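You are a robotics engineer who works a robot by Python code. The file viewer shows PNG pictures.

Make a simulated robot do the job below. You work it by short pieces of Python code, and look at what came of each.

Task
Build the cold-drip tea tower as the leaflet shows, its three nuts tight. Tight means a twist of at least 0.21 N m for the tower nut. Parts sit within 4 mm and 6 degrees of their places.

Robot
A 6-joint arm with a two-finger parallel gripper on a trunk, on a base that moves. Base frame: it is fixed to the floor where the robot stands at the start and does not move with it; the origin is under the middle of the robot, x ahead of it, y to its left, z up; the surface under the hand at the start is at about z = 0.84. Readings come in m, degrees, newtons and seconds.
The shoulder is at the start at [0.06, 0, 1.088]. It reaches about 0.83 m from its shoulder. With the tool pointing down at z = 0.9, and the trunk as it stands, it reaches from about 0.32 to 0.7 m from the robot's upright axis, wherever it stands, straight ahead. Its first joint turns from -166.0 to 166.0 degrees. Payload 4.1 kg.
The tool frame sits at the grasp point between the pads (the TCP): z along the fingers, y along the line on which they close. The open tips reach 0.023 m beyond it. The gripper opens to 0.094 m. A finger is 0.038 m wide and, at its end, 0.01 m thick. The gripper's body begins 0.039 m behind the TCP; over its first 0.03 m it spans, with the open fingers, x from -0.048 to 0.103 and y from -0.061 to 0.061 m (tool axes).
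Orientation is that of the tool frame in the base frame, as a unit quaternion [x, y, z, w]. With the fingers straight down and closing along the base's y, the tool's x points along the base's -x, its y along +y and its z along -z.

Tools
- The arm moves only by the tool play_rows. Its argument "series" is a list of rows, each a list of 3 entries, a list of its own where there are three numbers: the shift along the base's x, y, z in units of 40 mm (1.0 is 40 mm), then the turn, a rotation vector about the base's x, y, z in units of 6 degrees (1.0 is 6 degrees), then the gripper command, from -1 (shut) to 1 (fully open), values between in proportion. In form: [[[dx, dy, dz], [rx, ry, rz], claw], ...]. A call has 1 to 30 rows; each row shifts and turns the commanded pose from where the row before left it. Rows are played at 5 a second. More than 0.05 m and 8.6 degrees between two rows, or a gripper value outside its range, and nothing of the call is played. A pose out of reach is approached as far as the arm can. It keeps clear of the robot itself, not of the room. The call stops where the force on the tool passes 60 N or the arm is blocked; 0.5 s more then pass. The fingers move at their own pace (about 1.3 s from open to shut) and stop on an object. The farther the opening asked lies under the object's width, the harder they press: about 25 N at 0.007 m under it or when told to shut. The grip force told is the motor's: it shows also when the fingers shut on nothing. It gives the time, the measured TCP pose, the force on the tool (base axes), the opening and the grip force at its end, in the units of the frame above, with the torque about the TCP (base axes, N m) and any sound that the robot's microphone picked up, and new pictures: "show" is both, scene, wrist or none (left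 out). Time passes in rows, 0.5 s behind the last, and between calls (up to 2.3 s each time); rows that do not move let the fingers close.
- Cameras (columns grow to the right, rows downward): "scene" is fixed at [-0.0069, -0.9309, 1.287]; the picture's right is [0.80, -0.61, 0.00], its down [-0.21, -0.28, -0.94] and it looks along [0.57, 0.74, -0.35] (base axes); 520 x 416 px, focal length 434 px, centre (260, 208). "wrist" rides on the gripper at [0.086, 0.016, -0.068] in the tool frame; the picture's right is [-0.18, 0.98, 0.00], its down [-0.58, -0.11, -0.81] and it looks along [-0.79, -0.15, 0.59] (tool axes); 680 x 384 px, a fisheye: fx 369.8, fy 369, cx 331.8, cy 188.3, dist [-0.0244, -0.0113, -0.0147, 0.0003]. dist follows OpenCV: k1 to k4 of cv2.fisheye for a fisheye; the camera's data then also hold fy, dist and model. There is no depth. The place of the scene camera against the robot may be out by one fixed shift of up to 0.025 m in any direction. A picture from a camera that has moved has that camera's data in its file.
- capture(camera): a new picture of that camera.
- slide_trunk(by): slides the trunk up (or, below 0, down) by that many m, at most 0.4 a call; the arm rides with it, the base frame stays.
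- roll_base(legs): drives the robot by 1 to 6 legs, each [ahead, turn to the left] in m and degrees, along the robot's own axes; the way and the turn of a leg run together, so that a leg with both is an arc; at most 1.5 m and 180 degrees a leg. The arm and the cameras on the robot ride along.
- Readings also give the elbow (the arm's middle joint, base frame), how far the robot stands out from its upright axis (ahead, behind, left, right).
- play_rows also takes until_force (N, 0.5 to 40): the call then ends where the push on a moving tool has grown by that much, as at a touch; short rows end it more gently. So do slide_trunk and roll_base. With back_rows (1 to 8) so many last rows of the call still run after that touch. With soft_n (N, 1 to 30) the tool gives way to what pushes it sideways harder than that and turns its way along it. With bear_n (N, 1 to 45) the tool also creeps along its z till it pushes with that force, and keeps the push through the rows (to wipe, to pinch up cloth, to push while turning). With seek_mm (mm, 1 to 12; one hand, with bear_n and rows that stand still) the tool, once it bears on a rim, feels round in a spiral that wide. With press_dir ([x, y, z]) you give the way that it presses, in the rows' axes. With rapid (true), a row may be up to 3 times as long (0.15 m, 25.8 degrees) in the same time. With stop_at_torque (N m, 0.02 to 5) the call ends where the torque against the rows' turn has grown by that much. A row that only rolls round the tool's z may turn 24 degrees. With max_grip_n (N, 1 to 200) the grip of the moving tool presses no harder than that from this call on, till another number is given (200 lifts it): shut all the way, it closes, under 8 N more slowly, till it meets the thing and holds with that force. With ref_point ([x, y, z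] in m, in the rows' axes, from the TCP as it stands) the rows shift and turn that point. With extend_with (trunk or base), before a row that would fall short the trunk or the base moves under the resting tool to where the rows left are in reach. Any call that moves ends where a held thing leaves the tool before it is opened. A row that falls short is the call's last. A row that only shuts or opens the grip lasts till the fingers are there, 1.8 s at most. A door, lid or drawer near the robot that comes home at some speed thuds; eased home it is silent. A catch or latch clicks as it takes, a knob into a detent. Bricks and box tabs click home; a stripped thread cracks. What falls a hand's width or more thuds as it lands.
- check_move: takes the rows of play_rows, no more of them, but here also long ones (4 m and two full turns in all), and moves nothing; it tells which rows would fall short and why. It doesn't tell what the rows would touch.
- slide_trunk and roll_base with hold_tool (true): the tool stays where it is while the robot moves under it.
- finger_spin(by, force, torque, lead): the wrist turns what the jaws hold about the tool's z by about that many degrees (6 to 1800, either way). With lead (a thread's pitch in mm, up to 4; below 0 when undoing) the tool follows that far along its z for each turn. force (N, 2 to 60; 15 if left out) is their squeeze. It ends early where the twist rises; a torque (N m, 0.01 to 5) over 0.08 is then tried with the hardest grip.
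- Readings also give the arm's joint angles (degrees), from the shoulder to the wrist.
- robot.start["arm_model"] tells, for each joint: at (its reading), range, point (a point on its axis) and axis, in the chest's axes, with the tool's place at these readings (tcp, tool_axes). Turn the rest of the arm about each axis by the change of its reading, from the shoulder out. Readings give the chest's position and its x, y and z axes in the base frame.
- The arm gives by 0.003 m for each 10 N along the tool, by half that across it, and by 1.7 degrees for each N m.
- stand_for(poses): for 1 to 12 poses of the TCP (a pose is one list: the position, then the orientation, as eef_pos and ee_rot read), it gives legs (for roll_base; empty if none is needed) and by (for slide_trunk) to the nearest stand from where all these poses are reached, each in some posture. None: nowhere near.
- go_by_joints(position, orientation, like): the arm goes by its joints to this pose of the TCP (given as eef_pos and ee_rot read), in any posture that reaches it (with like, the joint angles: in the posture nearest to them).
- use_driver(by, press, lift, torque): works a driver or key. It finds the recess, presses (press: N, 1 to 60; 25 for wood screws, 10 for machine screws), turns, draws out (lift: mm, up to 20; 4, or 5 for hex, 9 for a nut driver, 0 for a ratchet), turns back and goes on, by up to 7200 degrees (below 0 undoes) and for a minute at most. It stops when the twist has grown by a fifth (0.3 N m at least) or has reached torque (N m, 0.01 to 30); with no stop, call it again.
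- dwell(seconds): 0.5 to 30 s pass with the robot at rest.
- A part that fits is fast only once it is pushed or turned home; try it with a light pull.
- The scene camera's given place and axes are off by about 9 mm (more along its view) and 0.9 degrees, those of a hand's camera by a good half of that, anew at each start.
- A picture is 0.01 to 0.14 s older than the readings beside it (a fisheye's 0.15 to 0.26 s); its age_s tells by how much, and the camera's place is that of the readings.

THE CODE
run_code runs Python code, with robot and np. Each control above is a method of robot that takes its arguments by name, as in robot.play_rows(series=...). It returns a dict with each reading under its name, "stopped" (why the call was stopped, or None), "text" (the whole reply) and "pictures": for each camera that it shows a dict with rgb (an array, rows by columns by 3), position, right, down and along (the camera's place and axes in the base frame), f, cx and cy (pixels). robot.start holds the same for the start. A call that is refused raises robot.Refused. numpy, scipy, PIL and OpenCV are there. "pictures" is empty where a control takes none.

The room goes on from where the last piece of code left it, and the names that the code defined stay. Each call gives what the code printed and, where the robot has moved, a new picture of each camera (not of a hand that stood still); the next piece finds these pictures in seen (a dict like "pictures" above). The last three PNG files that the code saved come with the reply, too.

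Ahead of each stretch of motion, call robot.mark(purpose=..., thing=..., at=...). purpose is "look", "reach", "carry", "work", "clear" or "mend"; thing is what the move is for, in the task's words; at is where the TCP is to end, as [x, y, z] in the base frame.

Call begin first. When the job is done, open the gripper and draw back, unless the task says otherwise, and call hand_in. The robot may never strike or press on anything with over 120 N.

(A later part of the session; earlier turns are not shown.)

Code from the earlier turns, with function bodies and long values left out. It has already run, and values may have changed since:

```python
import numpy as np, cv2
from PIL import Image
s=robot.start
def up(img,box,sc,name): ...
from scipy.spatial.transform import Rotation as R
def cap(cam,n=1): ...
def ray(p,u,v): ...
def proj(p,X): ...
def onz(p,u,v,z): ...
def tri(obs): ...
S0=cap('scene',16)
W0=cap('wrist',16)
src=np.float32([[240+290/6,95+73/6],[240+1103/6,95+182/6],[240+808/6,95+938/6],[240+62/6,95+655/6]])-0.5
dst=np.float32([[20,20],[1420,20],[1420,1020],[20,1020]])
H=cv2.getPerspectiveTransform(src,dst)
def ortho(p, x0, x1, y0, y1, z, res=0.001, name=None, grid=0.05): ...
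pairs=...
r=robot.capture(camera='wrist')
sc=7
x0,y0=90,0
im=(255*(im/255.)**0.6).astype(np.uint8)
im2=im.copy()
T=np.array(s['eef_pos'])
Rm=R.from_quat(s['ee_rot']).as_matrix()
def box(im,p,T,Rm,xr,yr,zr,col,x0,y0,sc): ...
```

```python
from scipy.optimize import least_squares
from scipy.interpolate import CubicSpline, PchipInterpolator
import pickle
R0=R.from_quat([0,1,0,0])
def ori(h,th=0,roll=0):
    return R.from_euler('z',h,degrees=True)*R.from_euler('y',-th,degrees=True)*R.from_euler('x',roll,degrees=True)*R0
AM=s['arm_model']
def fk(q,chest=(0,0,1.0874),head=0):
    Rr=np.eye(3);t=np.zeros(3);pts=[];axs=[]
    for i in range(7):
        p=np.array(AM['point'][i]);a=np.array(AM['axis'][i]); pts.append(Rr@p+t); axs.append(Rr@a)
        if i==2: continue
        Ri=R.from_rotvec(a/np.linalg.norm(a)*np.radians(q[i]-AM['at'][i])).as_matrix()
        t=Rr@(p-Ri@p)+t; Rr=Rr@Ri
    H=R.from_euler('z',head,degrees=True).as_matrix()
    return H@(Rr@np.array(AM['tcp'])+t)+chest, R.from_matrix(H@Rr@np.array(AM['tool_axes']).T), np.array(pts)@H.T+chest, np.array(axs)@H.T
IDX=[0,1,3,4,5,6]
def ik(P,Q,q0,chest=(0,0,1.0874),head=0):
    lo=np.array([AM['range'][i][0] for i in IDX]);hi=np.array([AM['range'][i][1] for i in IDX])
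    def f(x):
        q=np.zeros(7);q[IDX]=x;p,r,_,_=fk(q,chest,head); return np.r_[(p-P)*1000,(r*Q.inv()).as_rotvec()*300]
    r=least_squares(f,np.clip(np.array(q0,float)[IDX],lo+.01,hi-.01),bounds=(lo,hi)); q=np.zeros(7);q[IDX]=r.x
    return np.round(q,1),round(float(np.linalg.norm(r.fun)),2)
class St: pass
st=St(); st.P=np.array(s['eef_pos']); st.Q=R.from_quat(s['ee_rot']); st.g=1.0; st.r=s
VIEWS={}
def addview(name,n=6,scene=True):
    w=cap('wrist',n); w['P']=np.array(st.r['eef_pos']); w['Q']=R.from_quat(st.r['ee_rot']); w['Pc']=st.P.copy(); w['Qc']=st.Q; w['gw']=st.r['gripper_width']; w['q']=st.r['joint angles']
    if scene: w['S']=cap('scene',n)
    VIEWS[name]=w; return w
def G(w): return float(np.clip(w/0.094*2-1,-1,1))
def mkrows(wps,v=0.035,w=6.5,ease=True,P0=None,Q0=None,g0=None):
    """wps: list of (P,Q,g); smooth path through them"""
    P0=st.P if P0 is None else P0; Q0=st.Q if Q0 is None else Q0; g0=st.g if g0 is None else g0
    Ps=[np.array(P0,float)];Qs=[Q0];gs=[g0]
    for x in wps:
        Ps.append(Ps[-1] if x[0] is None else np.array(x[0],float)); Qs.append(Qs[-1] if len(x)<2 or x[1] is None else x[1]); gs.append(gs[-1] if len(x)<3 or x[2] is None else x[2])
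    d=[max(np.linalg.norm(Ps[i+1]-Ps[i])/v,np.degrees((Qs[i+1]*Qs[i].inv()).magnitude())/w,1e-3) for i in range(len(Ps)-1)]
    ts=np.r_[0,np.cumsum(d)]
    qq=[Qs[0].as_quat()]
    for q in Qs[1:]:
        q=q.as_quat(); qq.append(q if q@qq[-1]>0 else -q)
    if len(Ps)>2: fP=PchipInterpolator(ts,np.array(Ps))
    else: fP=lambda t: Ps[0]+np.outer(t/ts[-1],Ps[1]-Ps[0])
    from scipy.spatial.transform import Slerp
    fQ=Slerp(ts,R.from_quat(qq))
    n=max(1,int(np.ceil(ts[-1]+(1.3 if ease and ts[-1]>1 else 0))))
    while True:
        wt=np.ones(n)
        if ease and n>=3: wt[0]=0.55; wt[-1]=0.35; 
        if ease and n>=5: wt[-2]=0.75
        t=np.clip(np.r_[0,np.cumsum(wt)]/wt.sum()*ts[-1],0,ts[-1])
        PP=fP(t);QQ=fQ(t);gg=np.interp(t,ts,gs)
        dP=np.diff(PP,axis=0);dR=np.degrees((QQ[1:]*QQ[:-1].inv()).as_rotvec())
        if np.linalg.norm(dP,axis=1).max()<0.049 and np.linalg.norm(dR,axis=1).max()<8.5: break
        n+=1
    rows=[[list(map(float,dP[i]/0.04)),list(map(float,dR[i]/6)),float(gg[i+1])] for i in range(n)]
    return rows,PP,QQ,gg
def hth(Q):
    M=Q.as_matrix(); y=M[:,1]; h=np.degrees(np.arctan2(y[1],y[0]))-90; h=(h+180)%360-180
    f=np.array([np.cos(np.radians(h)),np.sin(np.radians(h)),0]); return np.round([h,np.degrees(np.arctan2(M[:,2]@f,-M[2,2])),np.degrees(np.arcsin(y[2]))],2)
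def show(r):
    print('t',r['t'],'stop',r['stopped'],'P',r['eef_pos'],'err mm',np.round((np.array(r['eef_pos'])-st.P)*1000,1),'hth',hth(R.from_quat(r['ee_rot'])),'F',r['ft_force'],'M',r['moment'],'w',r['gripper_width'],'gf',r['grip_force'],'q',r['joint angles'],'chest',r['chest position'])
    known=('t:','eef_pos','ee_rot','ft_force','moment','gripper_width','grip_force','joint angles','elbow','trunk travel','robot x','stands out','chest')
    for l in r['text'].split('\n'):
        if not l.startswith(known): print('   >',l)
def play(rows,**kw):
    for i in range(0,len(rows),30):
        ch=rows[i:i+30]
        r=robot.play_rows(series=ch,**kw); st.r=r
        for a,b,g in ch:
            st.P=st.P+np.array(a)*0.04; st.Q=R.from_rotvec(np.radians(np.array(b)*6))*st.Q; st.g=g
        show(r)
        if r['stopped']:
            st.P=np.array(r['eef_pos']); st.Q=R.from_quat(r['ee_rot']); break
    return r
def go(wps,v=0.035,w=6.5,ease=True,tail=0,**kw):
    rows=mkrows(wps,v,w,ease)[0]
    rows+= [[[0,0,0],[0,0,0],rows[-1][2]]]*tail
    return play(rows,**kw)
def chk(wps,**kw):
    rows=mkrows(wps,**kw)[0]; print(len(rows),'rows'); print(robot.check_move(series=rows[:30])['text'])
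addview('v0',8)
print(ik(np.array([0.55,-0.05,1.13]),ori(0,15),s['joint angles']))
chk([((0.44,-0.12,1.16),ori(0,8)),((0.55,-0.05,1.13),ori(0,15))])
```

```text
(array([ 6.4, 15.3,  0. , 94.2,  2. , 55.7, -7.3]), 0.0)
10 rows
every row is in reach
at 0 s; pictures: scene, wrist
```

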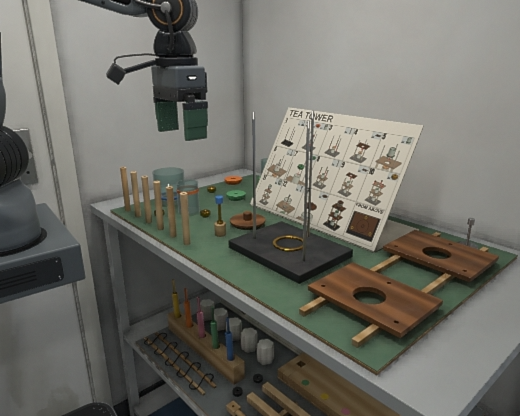

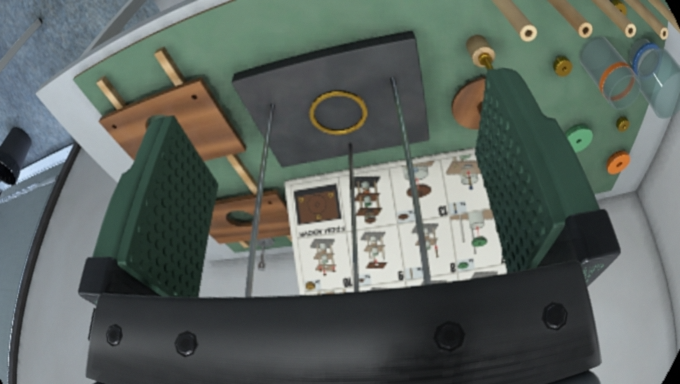

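```python
robot.mark(purpose='look',thing='leaflet',at=[0.55,-0.05,1.13])
go([((0.43,-0.13,1.16),ori(0,8))]); addview('v1')
go([((0.55,-0.05,1.13),ori(0,15))]); addview('v2',10)
def rot180(p,sc,name): Image.fromarray(p['rgb'][::-1,::-1]).resize((680*sc,384*sc),Image.LANCZOS).save(name)
rot180(VIEWS['v1'],2,'a.png'); rot180(VIEWS['v2'],2,'b.png')
up(VIEWS['v2']['rgb'][::-1,::-1],(190,80,510,384),5,'c.png')
```

```text
t 1.7 stop None P [0.4306, -0.1297, 1.1611] err mm [0.6 0.3 1.1] hth [-0.24  7.8  -0.1 ] F [-0.3, -0.8, 0.3] M [0.0, 0.01, 0.02] w 0.0938 gf 0.0 q [20.5, 0.2, 0.0, 106.7, 2.9, 65.9, -21.4] chest [0.0003, -0.0001, 1.0874]
   > joints allow a turn about the tool's z of: [190.0, -150.0]
t 3.4 stop None P [0.5499, -0.0501, 1.1315] err mm [-0.1 -0.1  1.5] hth [-0.24 14.95 -0.08] F [0.1, 0.9, -0.8] M [0.03, -0.02, 0.02] w 0.0938 gf 0.0 q [6.4, 15.2, 0.0, 94.3, 1.9, 55.7, -7.1] chest [0.0003, -0.0001, 1.0874]
   > joints allow a turn about the tool's z of: [180.0, -160.0]
at 3 s; pictures: scene, wrist, a.png, b.png, c.png
```

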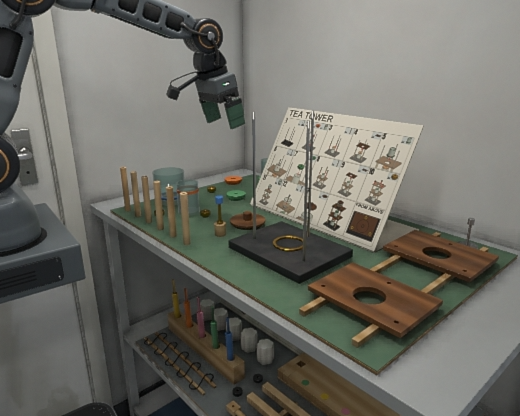

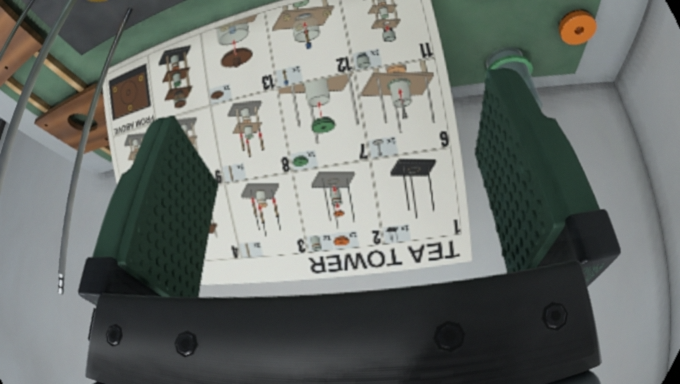

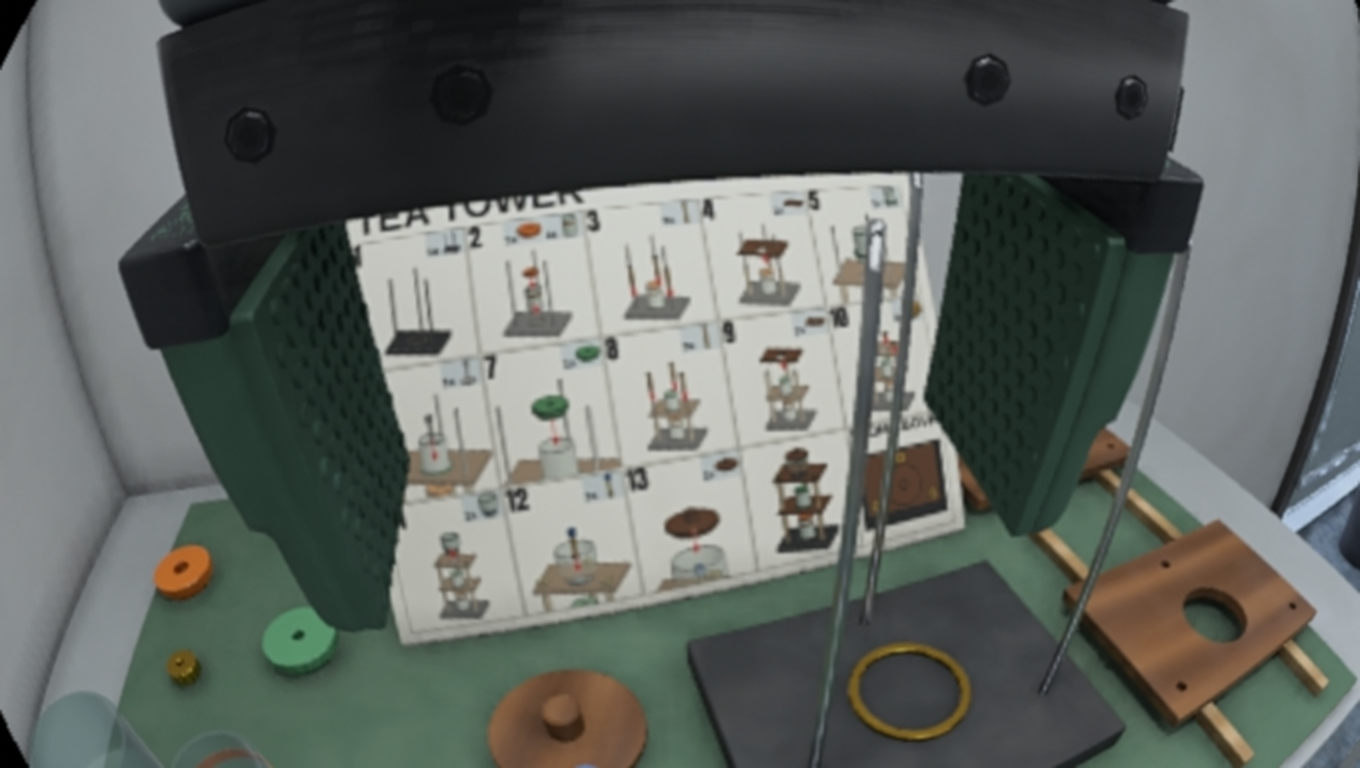

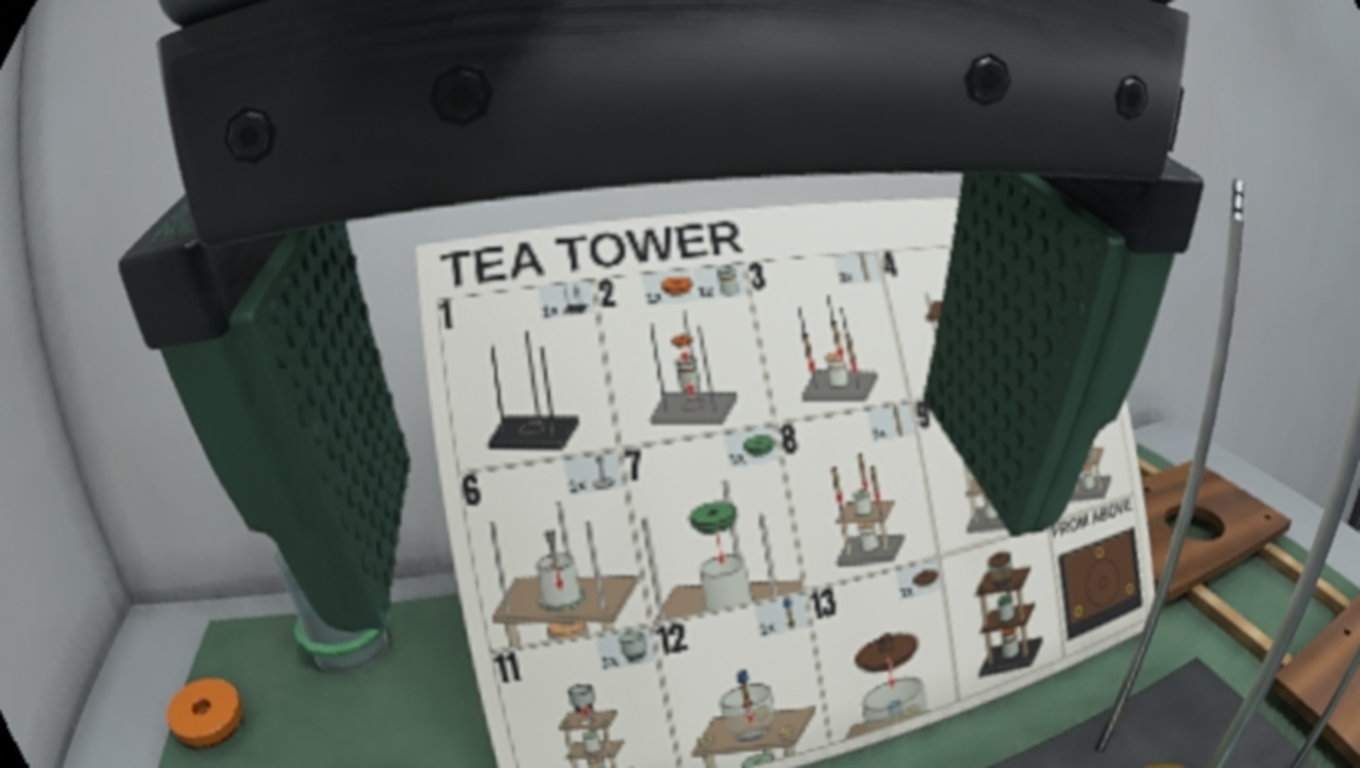

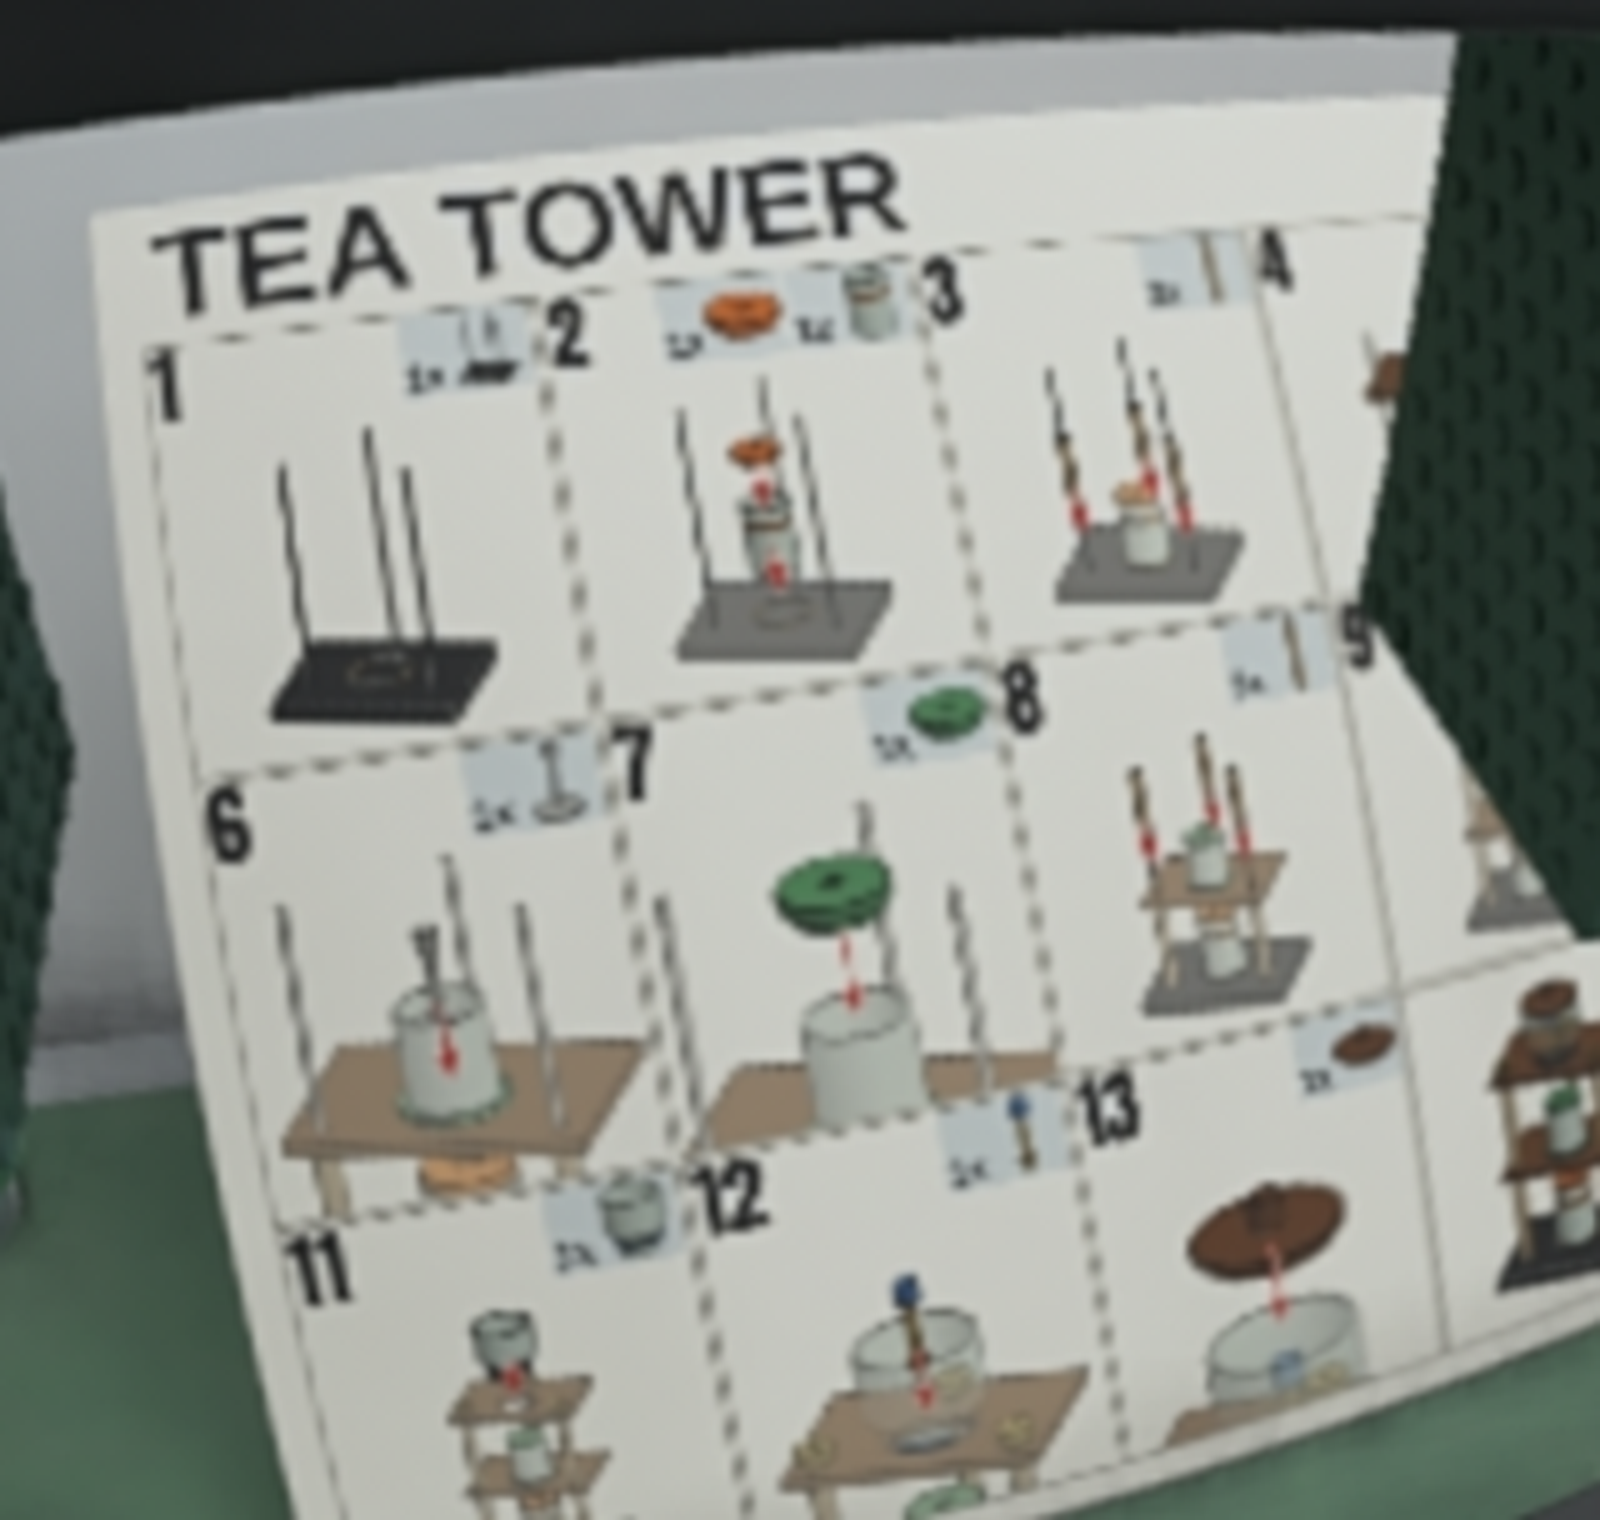

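```python
def crop(p,box,sc,gamma=1.0,step=10,marks=None,curves=None):
    x0,y0,x1,y1=box
    im=np.array(Image.fromarray(p['rgb'][y0:y1,x0:x1]).resize(((x1-x0)*sc,(y1-y0)*sc),Image.BICUBIC))
    if gamma!=1: im=(255*(im/255.)**gamma).astype(np.uint8)
    im=np.ascontiguousarray(im)
    if step:
        for u in range((x0//step+1)*step,x1,step):
            c=int((u-x0+.5)*sc); cv2.line(im,(c,0),(c,6),(255,255,0),1); cv2.putText(im,str(u),(c-12,18),0,0.38,(255,255,0),1)
        for v in range((y0//step+1)*step,y1,step):
            c=int((v-y0+.5)*sc); cv2.line(im,(0,c),(6,c),(255,255,0),1); cv2.putText(im,str(v),(8,c+4),0,0.38,(255,255,0),1)
    for X in (marks if marks is not None else []):
        uv=(proj(p,X)+.5-[x0,y0])*sc; cv2.drawMarker(im,tuple(np.round(uv).astype(int)),(255,0,0),cv2.MARKER_CROSS,9,1)
    for C in (curves or []):
        uv=(proj(p,C)+.5-[x0,y0])*sc
        for a in uv: cv2.circle(im,tuple(np.round(a).astype(int)),1,(255,0,255),-1)
    return im
def sv(ims,name='a.png',axis=1):
    if not isinstance(ims,list): ims=[ims]
    if axis==1:
        h=max(i.shape[0] for i in ims); ims=[np.pad(i,((0,h-i.shape[0]),(0,4),(0,0))) for i in ims]
    else:
        h=max(i.shape[1] for i in ims); ims=[np.pad(i,((0,4),(0,h-i.shape[1]),(0,0))) for i in ims]
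    Image.fromarray(np.concatenate(ims,axis)).save(name)
sv([crop(S0,(140,155,230,245),9,0.8),crop(VIEWS['v0'],(570,20,680,130),8,0.8)])
```

```text
at 3 s; pictures: a.png
```

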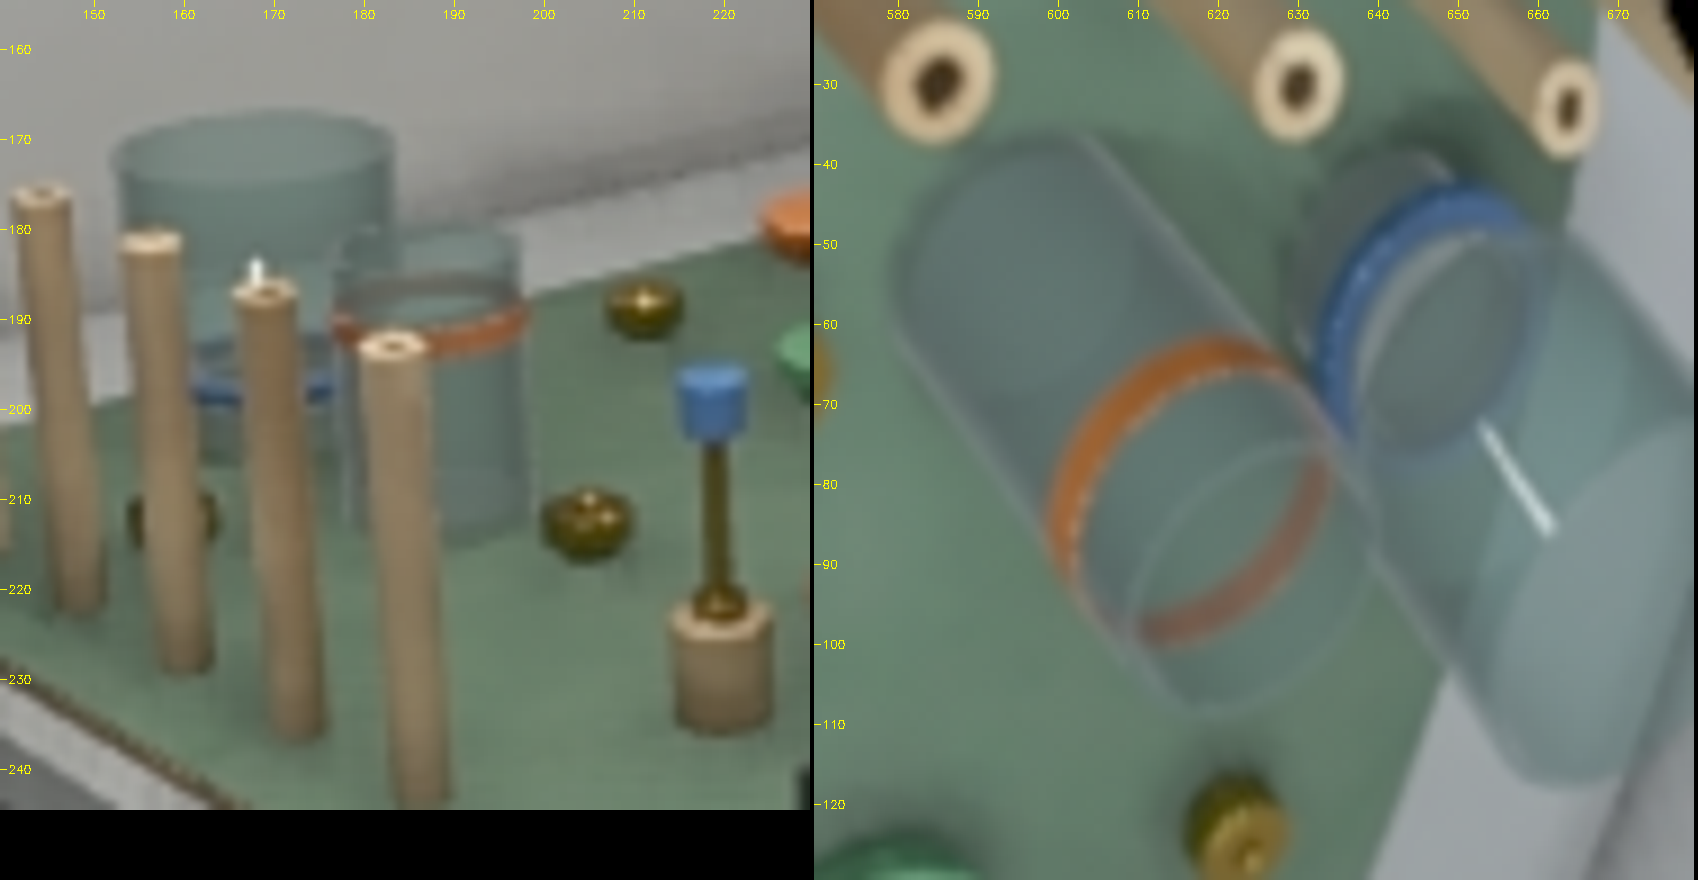

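```python
for k,w in VIEWS.items():
    M=np.array([w['right'],w['down'],w['along']]).T
    print(k,w['Q'].inv().apply(w['position']-w['P']),np.degrees((w['Q'].inv()*R.from_matrix(M)).as_rotvec()))
CAL={'w':np.zeros(6),'s':np.zeros(6),'sf':0.0,'wf':0.0}
VERR={}
def corr(p,d,df=0,e=None):
    M=R.from_matrix(np.array([p['right'],p['down'],p['along']]).T).as_matrix()
    q=dict(p); pos=np.array(p['position'])+M@d[:3]; M=M@R.from_rotvec(d[3:]).as_matrix()
    if e is not None:
        E=R.from_rotvec(e[3:]).as_matrix(); pos=p['P']+e[:3]+E@(pos-p['P']); M=E@M
    q['position']=pos; q['right'],q['down'],q['along']=M.T
    q['f']=p['f']*(1+df)
    if 'fy' in p: q['fy']=p['fy']*(1+df)
    return q
def C(name):
    if name=='S': return corr(S0,CAL['s'],CAL['sf'])
    if name.startswith('S:'): return corr(VIEWS[name[2:]]['S'],CAL['s'],CAL['sf'])
    return corr(VIEWS[name],CAL['w'],CAL['wf'],VERR.get(name))
def patch(p,X,e1,e2,n,res,src='f32'):
    a=(np.arange(n)-(n-1)/2)*res; A,B=np.meshgrid(a,a); P=X+A[...,None]*e1+B[...,None]*e2
    uv=proj(p,P).astype(np.float32); return cv2.remap(p[src],uv[...,0],uv[...,1],cv2.INTER_CUBIC),uv
# leaflet corners
f2=lambda x,y:(679.5-x/2,383.5-y/2)
print(tri([(C('v2'),*f2(418,244)),(C('S'),240+290/6-.5,95+73/6-.5)]))
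print(tri([(C('v1'),*f2(403,645)),(C('S'),240+62/6-.5,95+655/6-.5)]))
print(tri([(C('v1'),*f2(967,528)),(C('v0'),571/2-.5,364/2-.5),(C('S'),240+808/6-.5,95+938/6-.5)]))
print('carafe ring',tri([(C('v0'),616.5,81),(C('S'),187.3,189.5)]))
print('carafe top',tri([(C('v0'),624.5,92),(C('S'),187,183)]))
print('carafe bot',tri([(C('v0'),594.5,53),(C('S'),188.5,211)]))
print('blue ring',tri([(C('v0'),646.5,60),(C('S'),169.5,195.5)]))
print('blue top',tri([(C('v0'),670,94),(C('S'),167.7,171.3)]))
```

```text
v0 [ 0.087   0.0158 -0.0693] [-38.8283 -46.6746  92.3456]
v1 [ 0.0858  0.0165 -0.0673] [-38.7874 -46.6797  92.3165]
v2 [ 0.0874  0.0167 -0.0661] [-38.8855 -46.6802  92.3158]
(array([0.8413, 0.0482, 1.1182]), [array([0.2, 1. ]), array([-0. ,  0.4])])
(array([0.6859, 0.032 , 0.854 ]), [array([-0.5,  2.7]), array([-1. ,  0.9])])
(array([ 0.7191, -0.3915,  0.8573]), [array([1.2, 1.8]), array([-1.5,  0.6]), array([-1.3,  1.2])])
carafe ring (array([0.5207, 0.0982, 0.9133]), [array([-0.7,  2.9]), array([-1.4,  0.7])])
carafe top (array([0.5246, 0.1042, 0.93  ]), [array([-0.6,  2.6]), array([-1.2,  0.7])])
carafe bot (array([0.5202, 0.0972, 0.8508]), [array([-0.6,  2.3]), array([-1.2,  0.6])])
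blue ring (array([0.5109, 0.1954, 0.872 ]), [array([-0.8,  2.6]), array([-1.5,  0.5])])
blue top (array([0.5095, 0.1897, 0.9472]), [array([-0.7,  2.3]), array([-1.2,  0.5])])
at 3 s; pictures: none, as the robot has not moved
```

```python
def cmp(k):
    w=VIEWS[k]; p,r,_,_=fk(w['q']); pc=w['position']-w['Q'].apply([0.086,0.016,-0.068])
    print(k,'read-cmd',np.round((w['P']-w['Pc'])*1000,1),'fk-cmd',np.round((p-w['Pc'])*1000,1),'cam-cmd',np.round((pc-w['Pc'])*1000,1),'rot read',np.round(np.degrees((w['Q']*w['Qc'].inv()).as_rotvec()),2),'rot fk',np.round(np.degrees((r*w['Qc'].inv()).as_rotvec()),2))
for k in VIEWS: cmp(k)
TL=np.array([0.8413,0.0482,1.1182]);BL=np.array([0.6859,0.032,0.854]);BR=np.array([0.7191,-0.3915,0.8573])
le1=(BR-BL)/np.linalg.norm(BR-BL); le2=BL-TL; le2-=le1*(le2@le1); le2/=np.linalg.norm(le2)
LC=(TL+BR)/2
ims=[patch(C(k),LC,le1,le2,460,0.001,'rgb')[0][60:400] for k in ['v0','v1','v2','S']]
sv([np.hstack(ims[:2]),np.hstack(ims[2:])],axis=0)
# gripper mask (open)
gm=np.zeros((384,680),np.uint8)
cv2.fillPoly(gm,[np.array([[150,112],[182,112],[222,180],[205,288],[330,288],[500,266],[472,150],[480,62],[520,62],[555,112],[625,215],[625,384],[70,384],[75,255],[112,175]],np.int32)],255)
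```

```text
v0 read-cmd [0. 0. 0.] fk-cmd [-0.1 -0.3  0.3] cam-cmd [-1.  -0.2  1.3] rot read [0. 0. 0.] rot fk [ 0.07  0.07 -0.  ]
v1 read-cmd [0.6 0.3 1.1] fk-cmd [0.4 0.2 0.9] cam-cmd [0.9 0.8 0.4] rot read [-0.1   0.2  -0.24] rot fk [-0.02  0.3  -0.12]
v2 read-cmd [-0.1 -0.1  1.5] fk-cmd [-0.8 -0.  -0.1] cam-cmd [-0.9  0.6 -0.7] rot read [-0.08  0.05 -0.24] rot fk [-0.03  0.1  -0.17]
at 3 s; pictures: a.png
```

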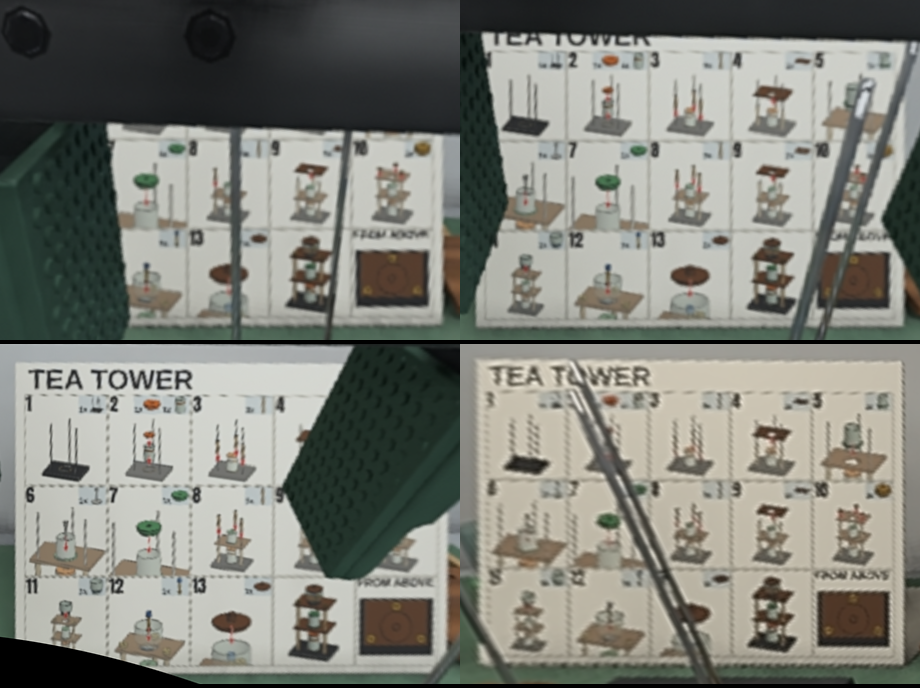

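```python
robot.mark(purpose='reach',thing='carafe with orange band',at=[0.52,0.099,0.913])
go([((0.503,0.04,1.0),ori(75,25),G(0.085))]); addview('v3')
rot180(VIEWS['v3'],2,'a.png'); cmp('v3')
```

```text
t 6.5 stop None P [0.5021, 0.0406, 1.0003] err mm [-0.9  0.6  0.3] hth [75.12 25.11  0.07] F [0.1, 0.0, 0.4] M [0.0, 0.02, 0.04] w 0.0851 gf 0.0 q [4.5, 22.4, 0.0, 110.3, 34.2, 47.9, -103.0] chest [0.0003, -0.0, 1.0874]
   > joints allow a turn about the tool's z of: [270.0, -70.0]
v3 read-cmd [-0.9  0.6  0.3] fk-cmd [-0.4 -0.8  0.2] cam-cmd [-1.1 -0.2  0.3] rot read [0.12 0.04 0.12] rot fk [ 0.09 -0.01  0.06]
at 6 s; pictures: scene, wrist, a.png
```

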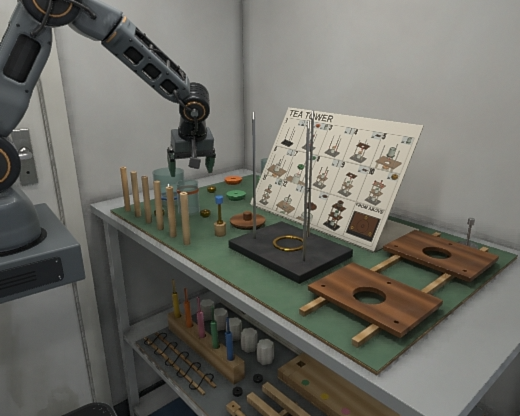

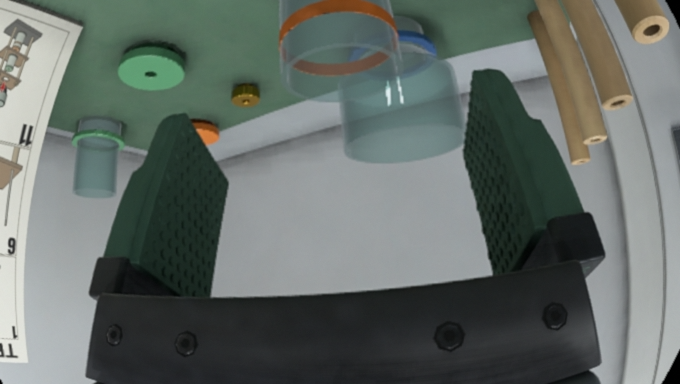

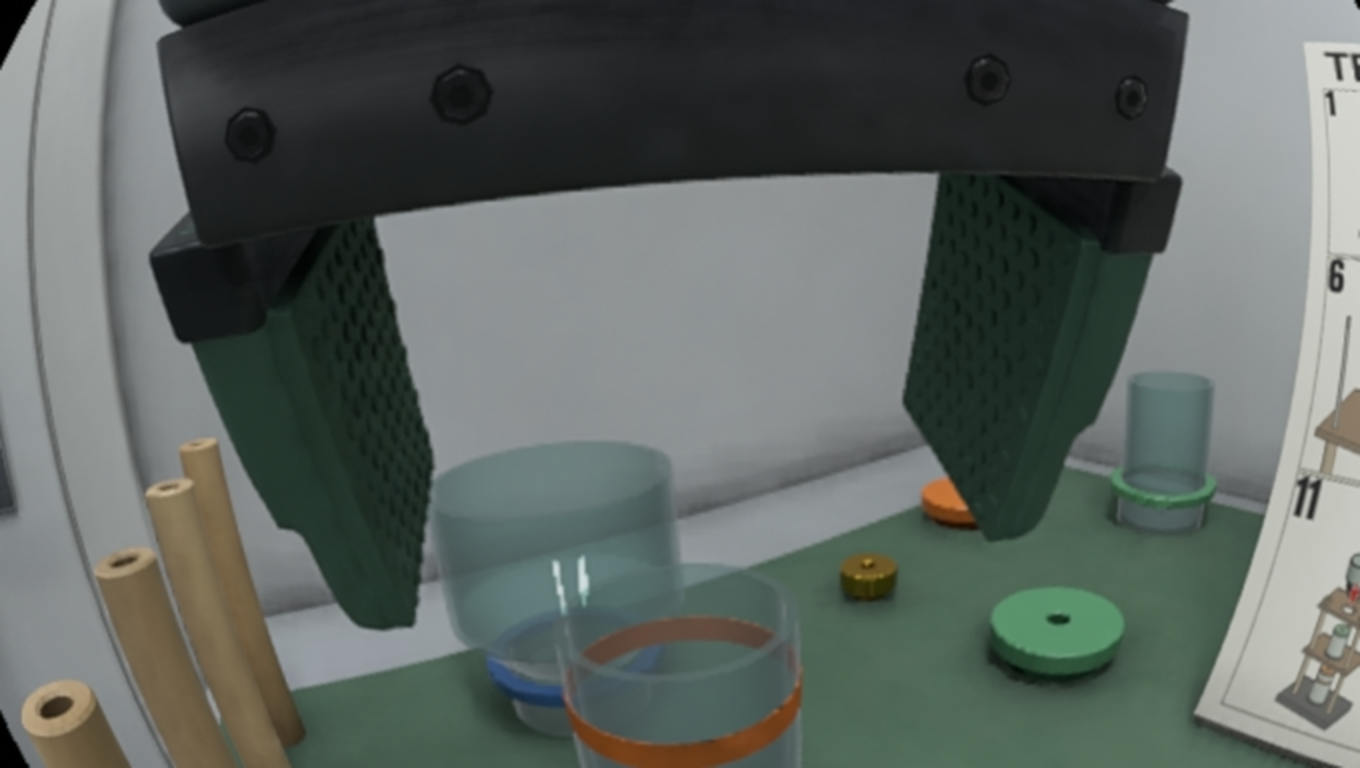

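```python
HE_t=np.array([0.086,0.016,-0.068]); HE_R=R.from_rotvec(np.radians([-38.83,-46.68,92.32]))
def chestof(r):
    ax=np.array(r['chest axes']); return np.array(r['chest position']),np.degrees(np.arctan2(ax[0][1],ax[0][0]))
def fuse(w):
    ch,hd=w.get('ch',(np.array([0.0003,-0.0001,1.0874]),0.0))
    p,r,_,_=fk(w['q'],ch,hd); pc=w['position']-w['Q'].apply(HE_t)
    w['Pf']=(w['P']+pc+1.5*p)/3.5; w['Qf']=R.concatenate([w['Q'],r]).mean()
for w in VIEWS.values(): fuse(w)
_av=addview
def addview(name,n=6,scene=True):
    w=_av(name,n,scene); w['ch']=chestof(st.r); fuse(w); return w
def toolpose(name,e=None):
    w=VIEWS[name]; e=VERR.get(name,np.zeros(6)) if e is None else e
    return w['Pf']+e[:3],R.from_rotvec(e[3:])*w['Qf']
def wcam(name,d,e=None,df=0):
    w=VIEWS[name]; P,Q=toolpose(name,e); q=dict(w)
    q['position']=P+Q.apply(HE_t+d[:3]); M=(Q*HE_R*R.from_rotvec(d[3:])).as_matrix(); q['right'],q['down'],q['along']=M.T
    q['f']=w['f']*(1+df); q['fy']=w['fy']*(1+df)
    return q
def C(name):
    if name=='S': return corr(S0,CAL['s'],CAL['sf'])
    if name.startswith('S:'): return corr(VIEWS[name[2:]]['S'],CAL['s'],CAL['sf'])
    return wcam(name,CAL['w'],None,CAL['wf'])
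LM={}; OBS={}   # OBS[(lm,view)]=(u,v,sigma)
ex,ey,ez=np.eye(3)
def gray(a): return a.mean(-1).astype(np.float32)
def visible(view,uv):
    h,w=(416,520) if view[0]=='S' else (384,680)
    return uv[...,0].min()>1 and uv[...,1].min()>1 and uv[...,0].max()<w-2 and uv[...,1].max()<h-2
def match(X,e1,e2,ref,view,n=31,res=0.001,sr=8):
    a,uva=patch(C(ref),X,e1,e2,n,res); b,uvb=patch(C(view),X,e1,e2,n+2*sr,res)
    if not visible(view,uvb[sr:-sr,sr:-sr]) or not visible(ref,uva): return None
    m=cv2.matchTemplate(cv2.GaussianBlur(b,(0,0),1.2),cv2.GaussianBlur(a,(0,0),1.2),cv2.TM_CCOEFF_NORMED)
    _,mx,_,(i,j)=cv2.minMaxLoc(m)
    if i in (0,2*sr) or j in (0,2*sr): return None
    di=(m[j,i-1]-m[j,i+1])/(2*(m[j,i-1]-2*mx+m[j,i+1])); dj=(m[j-1,i]-m[j+1,i])/(2*(m[j-1,i]-2*mx+m[j+1,i]))
    return proj(C(view),X+e1*(i+di-sr)*res+e2*(j+dj-sr)*res),mx
def BA(verbose=True,free_f=False):
    views=sorted({v for (_,v) in OBS if v!='S'}); lms=[l for l in LM if sum(1 for (a,_) in OBS if a==l)>=2]
    li={l:i for i,l in enumerate(lms)}
    byv={v:[(li[l],*o) for (l,vv),o in OBS.items() if vv==v and l in li] for v in views+['S']}
    byv={v:np.array(a) for v,a in byv.items() if len(a)}
    views=[v for v in views if v in byv]
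    nv=len(views); x0=np.r_[CAL['w'],CAL['s'],CAL['wf'],CAL['sf'],np.ravel([VERR.get(v,np.zeros(6)) for v in views]),np.ravel([LM[l] for l in lms])]
    def f(x):
        L=x[14+6*nv:].reshape(-1,3); out=[x[:3]/0.004,x[3:6]/0.008,x[6:9]/0.02,x[9:12]/0.016,x[12:14]/(0.01 if free_f else 1e-4)]
        for i,v in enumerate(views):
            e=x[14+6*i:20+6*i]; out+=[e[:3]/0.0005,e[3:]/0.0012]
        for v,a in byv.items():
            p=corr(S0,x[6:12],x[13]) if v=='S' else wcam(v,x[:6],x[14+6*views.index(v):20+6*views.index(v)],x[12])
            r=((proj(p,L[a[:,0].astype(int)])-a[:,1:3])/a[:,3:4]).ravel(); out.append(np.sign(r)*np.sqrt(2*4*(np.sqrt(1+r*r/4)-1)))
        return np.concatenate(out)
    from scipy.sparse import lil_matrix
    r=least_squares(f,x0,x_scale=0.001,diff_step=None,method='lm',max_nfev=20*len(x0))
    x=r.x; CAL['w']=x[:6];CAL['s']=x[6:12];CAL['wf']=x[12];CAL['sf']=x[13]
    for i,v in enumerate(views): VERR[v]=x[14+6*i:20+6*i]
    for l in lms: LM[l]=x[14+6*nv+3*li[l]:][:3].copy()
    cov=np.linalg.inv(r.jac.T@r.jac); sd=np.sqrt(np.diag(cov))
    global LSD; LSD={l:sd[14+6*nv+3*li[l]:][:3] for l in lms}
    if verbose:
        print('w',np.round(x[:3]*1000,1),np.round(np.degrees(x[3:6]),2),'sd',np.round(sd[:3]*1000,1),np.round(np.degrees(sd[3:6]),2),'s',np.round(x[6:9]*1000,1),np.round(np.degrees(x[9:12]),2),'f',x[12:14])
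        for v,a in byv.items():
            e=np.array([proj(C(v),LM[lms[int(i)]])-[u,w_] for i,u,w_,sg in a]); print(v,len(a),'rms',np.round(np.sqrt((e**2).mean()),2),'e',np.round(VERR[v][:3]*1000,1) if v!='S' else '',np.round(np.degrees(VERR[v][3:]),2) if v!='S' else '',[lms[int(a[i,0])] for i in range(len(a)) if np.linalg.norm(e[i])>1.3])
def leafmatch(views,thr=0.9):
    for l in list(LM):
        if not l.startswith('lf'): continue
        ref=LREF[l]
        for v in views:
            if v==ref: continue
            m=match(LM[l],le1,le2,ref,v)
            if m and m[1]>thr: OBS[(l,v)]=(*m[0],0.35)
            else: OBS.pop((l,v),None)
# features on the leaflet from v1
a,_=patch(C('v1'),LC,le1,le2,460,0.001); g=cv2.GaussianBlur(gray(a),(0,0),2)
mask=np.zeros((460,460),np.uint8); mask[105:385,50:340]=1
pts=cv2.goodFeaturesToTrack(g,30,0.02,30,mask=mask,blockSize=15)[:,0]
LREF={}
for i,(u,v) in enumerate(pts):
    l='lf%d'%i; LM[l]=LC+le1*(u-229.5)*0.001+le2*(v-229.5)*0.001; LREF[l]='v1'; OBS[(l,'v1')]=(*proj(C('v1'),LM[l]),0.35)
for i,(u,v) in enumerate([(25,120),(25,212),(28,300),(50,100),(390,350),(385,300),(390,250)]):
    l='lfb%d'%i; ref='v2' if u<100 else 'v0'; LM[l]=LC+le1*(u-229.5)*0.001+le2*(v-229.5)*0.001; LREF[l]=ref; OBS[(l,ref)]=(*proj(C(ref),LM[l]),0.35)
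leafmatch(['v0','v1','v2','v3','S'],0.88)
print({v:sum(1 for (_,b) in OBS if b==v) for v in ['v0','v1','v2','v3','S']})
BA()
guess={'green':(0.691,0.113,0.864),'orange':(0.779,0.26,0.86),'nut1':(0.536,0.036,0.866),'nut2':(0.6606,0.207,0.864),'sp6':(0.4143,-0.0888,0.975),'sp5':(0.409,-0.0274,0.975),'sp4':(0.4032,0.0314,0.975),'sp3':(0.397,0.09,0.975),'sp2':(0.392,0.15,0.975),'sp1':(0.387,0.21,0.975),'p1L':(0.5025,-0.4483,0.876),'p1R':(0.5157,-0.5983,0.876),'p1B':(0.607,-0.514,0.876),'ring':(0.5706,-0.2744,0.8776)}
def sheet(items,views,n=100,res=0.0008,name='a.png',gam=0.8):
    rows=[]
    for v in views:
        ims=[]
        for k,X in items.items():
            im=patch(C(v),np.array(X),-ey,-ex,n,res,'rgb')[0]; im=np.ascontiguousarray((255*(im/255.)**gam).astype(np.uint8)); cv2.drawMarker(im,(n//2,n//2),(255,0,0),cv2.MARKER_CROSS,7,1); cv2.putText(im,k+' '+v,(2,10),0,0.35,(255,255,0),1); ims.append(im)
        rows.append(np.hstack(ims))
    sv(rows,name,0)
sheet(guess,['v0','v1','v2','v3','S'],110)
```

```text
{'v0': 13, 'v1': 31, 'v2': 29, 'v3': 2, 'S': 27}
w [-4.3 -2.5  2.8] [-0.2   0.28  0.01] sd [2.  3.4 3.5] [0.23 0.19 0.21] s [4.8 3.1 6.3] [ 0.15 -0.51 -0.24] f [-0.  0.]
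v0 13 rms 0.12 e [0.  0.1 0. ] [-0.   -0.01  0.02] []
v1 30 rms 0.34 e [-0.1 -0.  -0. ] [ 0.02 -0.   -0.  ] ['lfb4']
v2 29 rms 0.08 e [ 0.1 -0.2  0. ] [-0.02  0.   -0.02] []
v3 2 rms 0.03 e [-0.   0.1 -0.1] [-0.    0.01  0.01] []
S 27 rms 0.06 e   []
at 6 s; pictures: a.png
```

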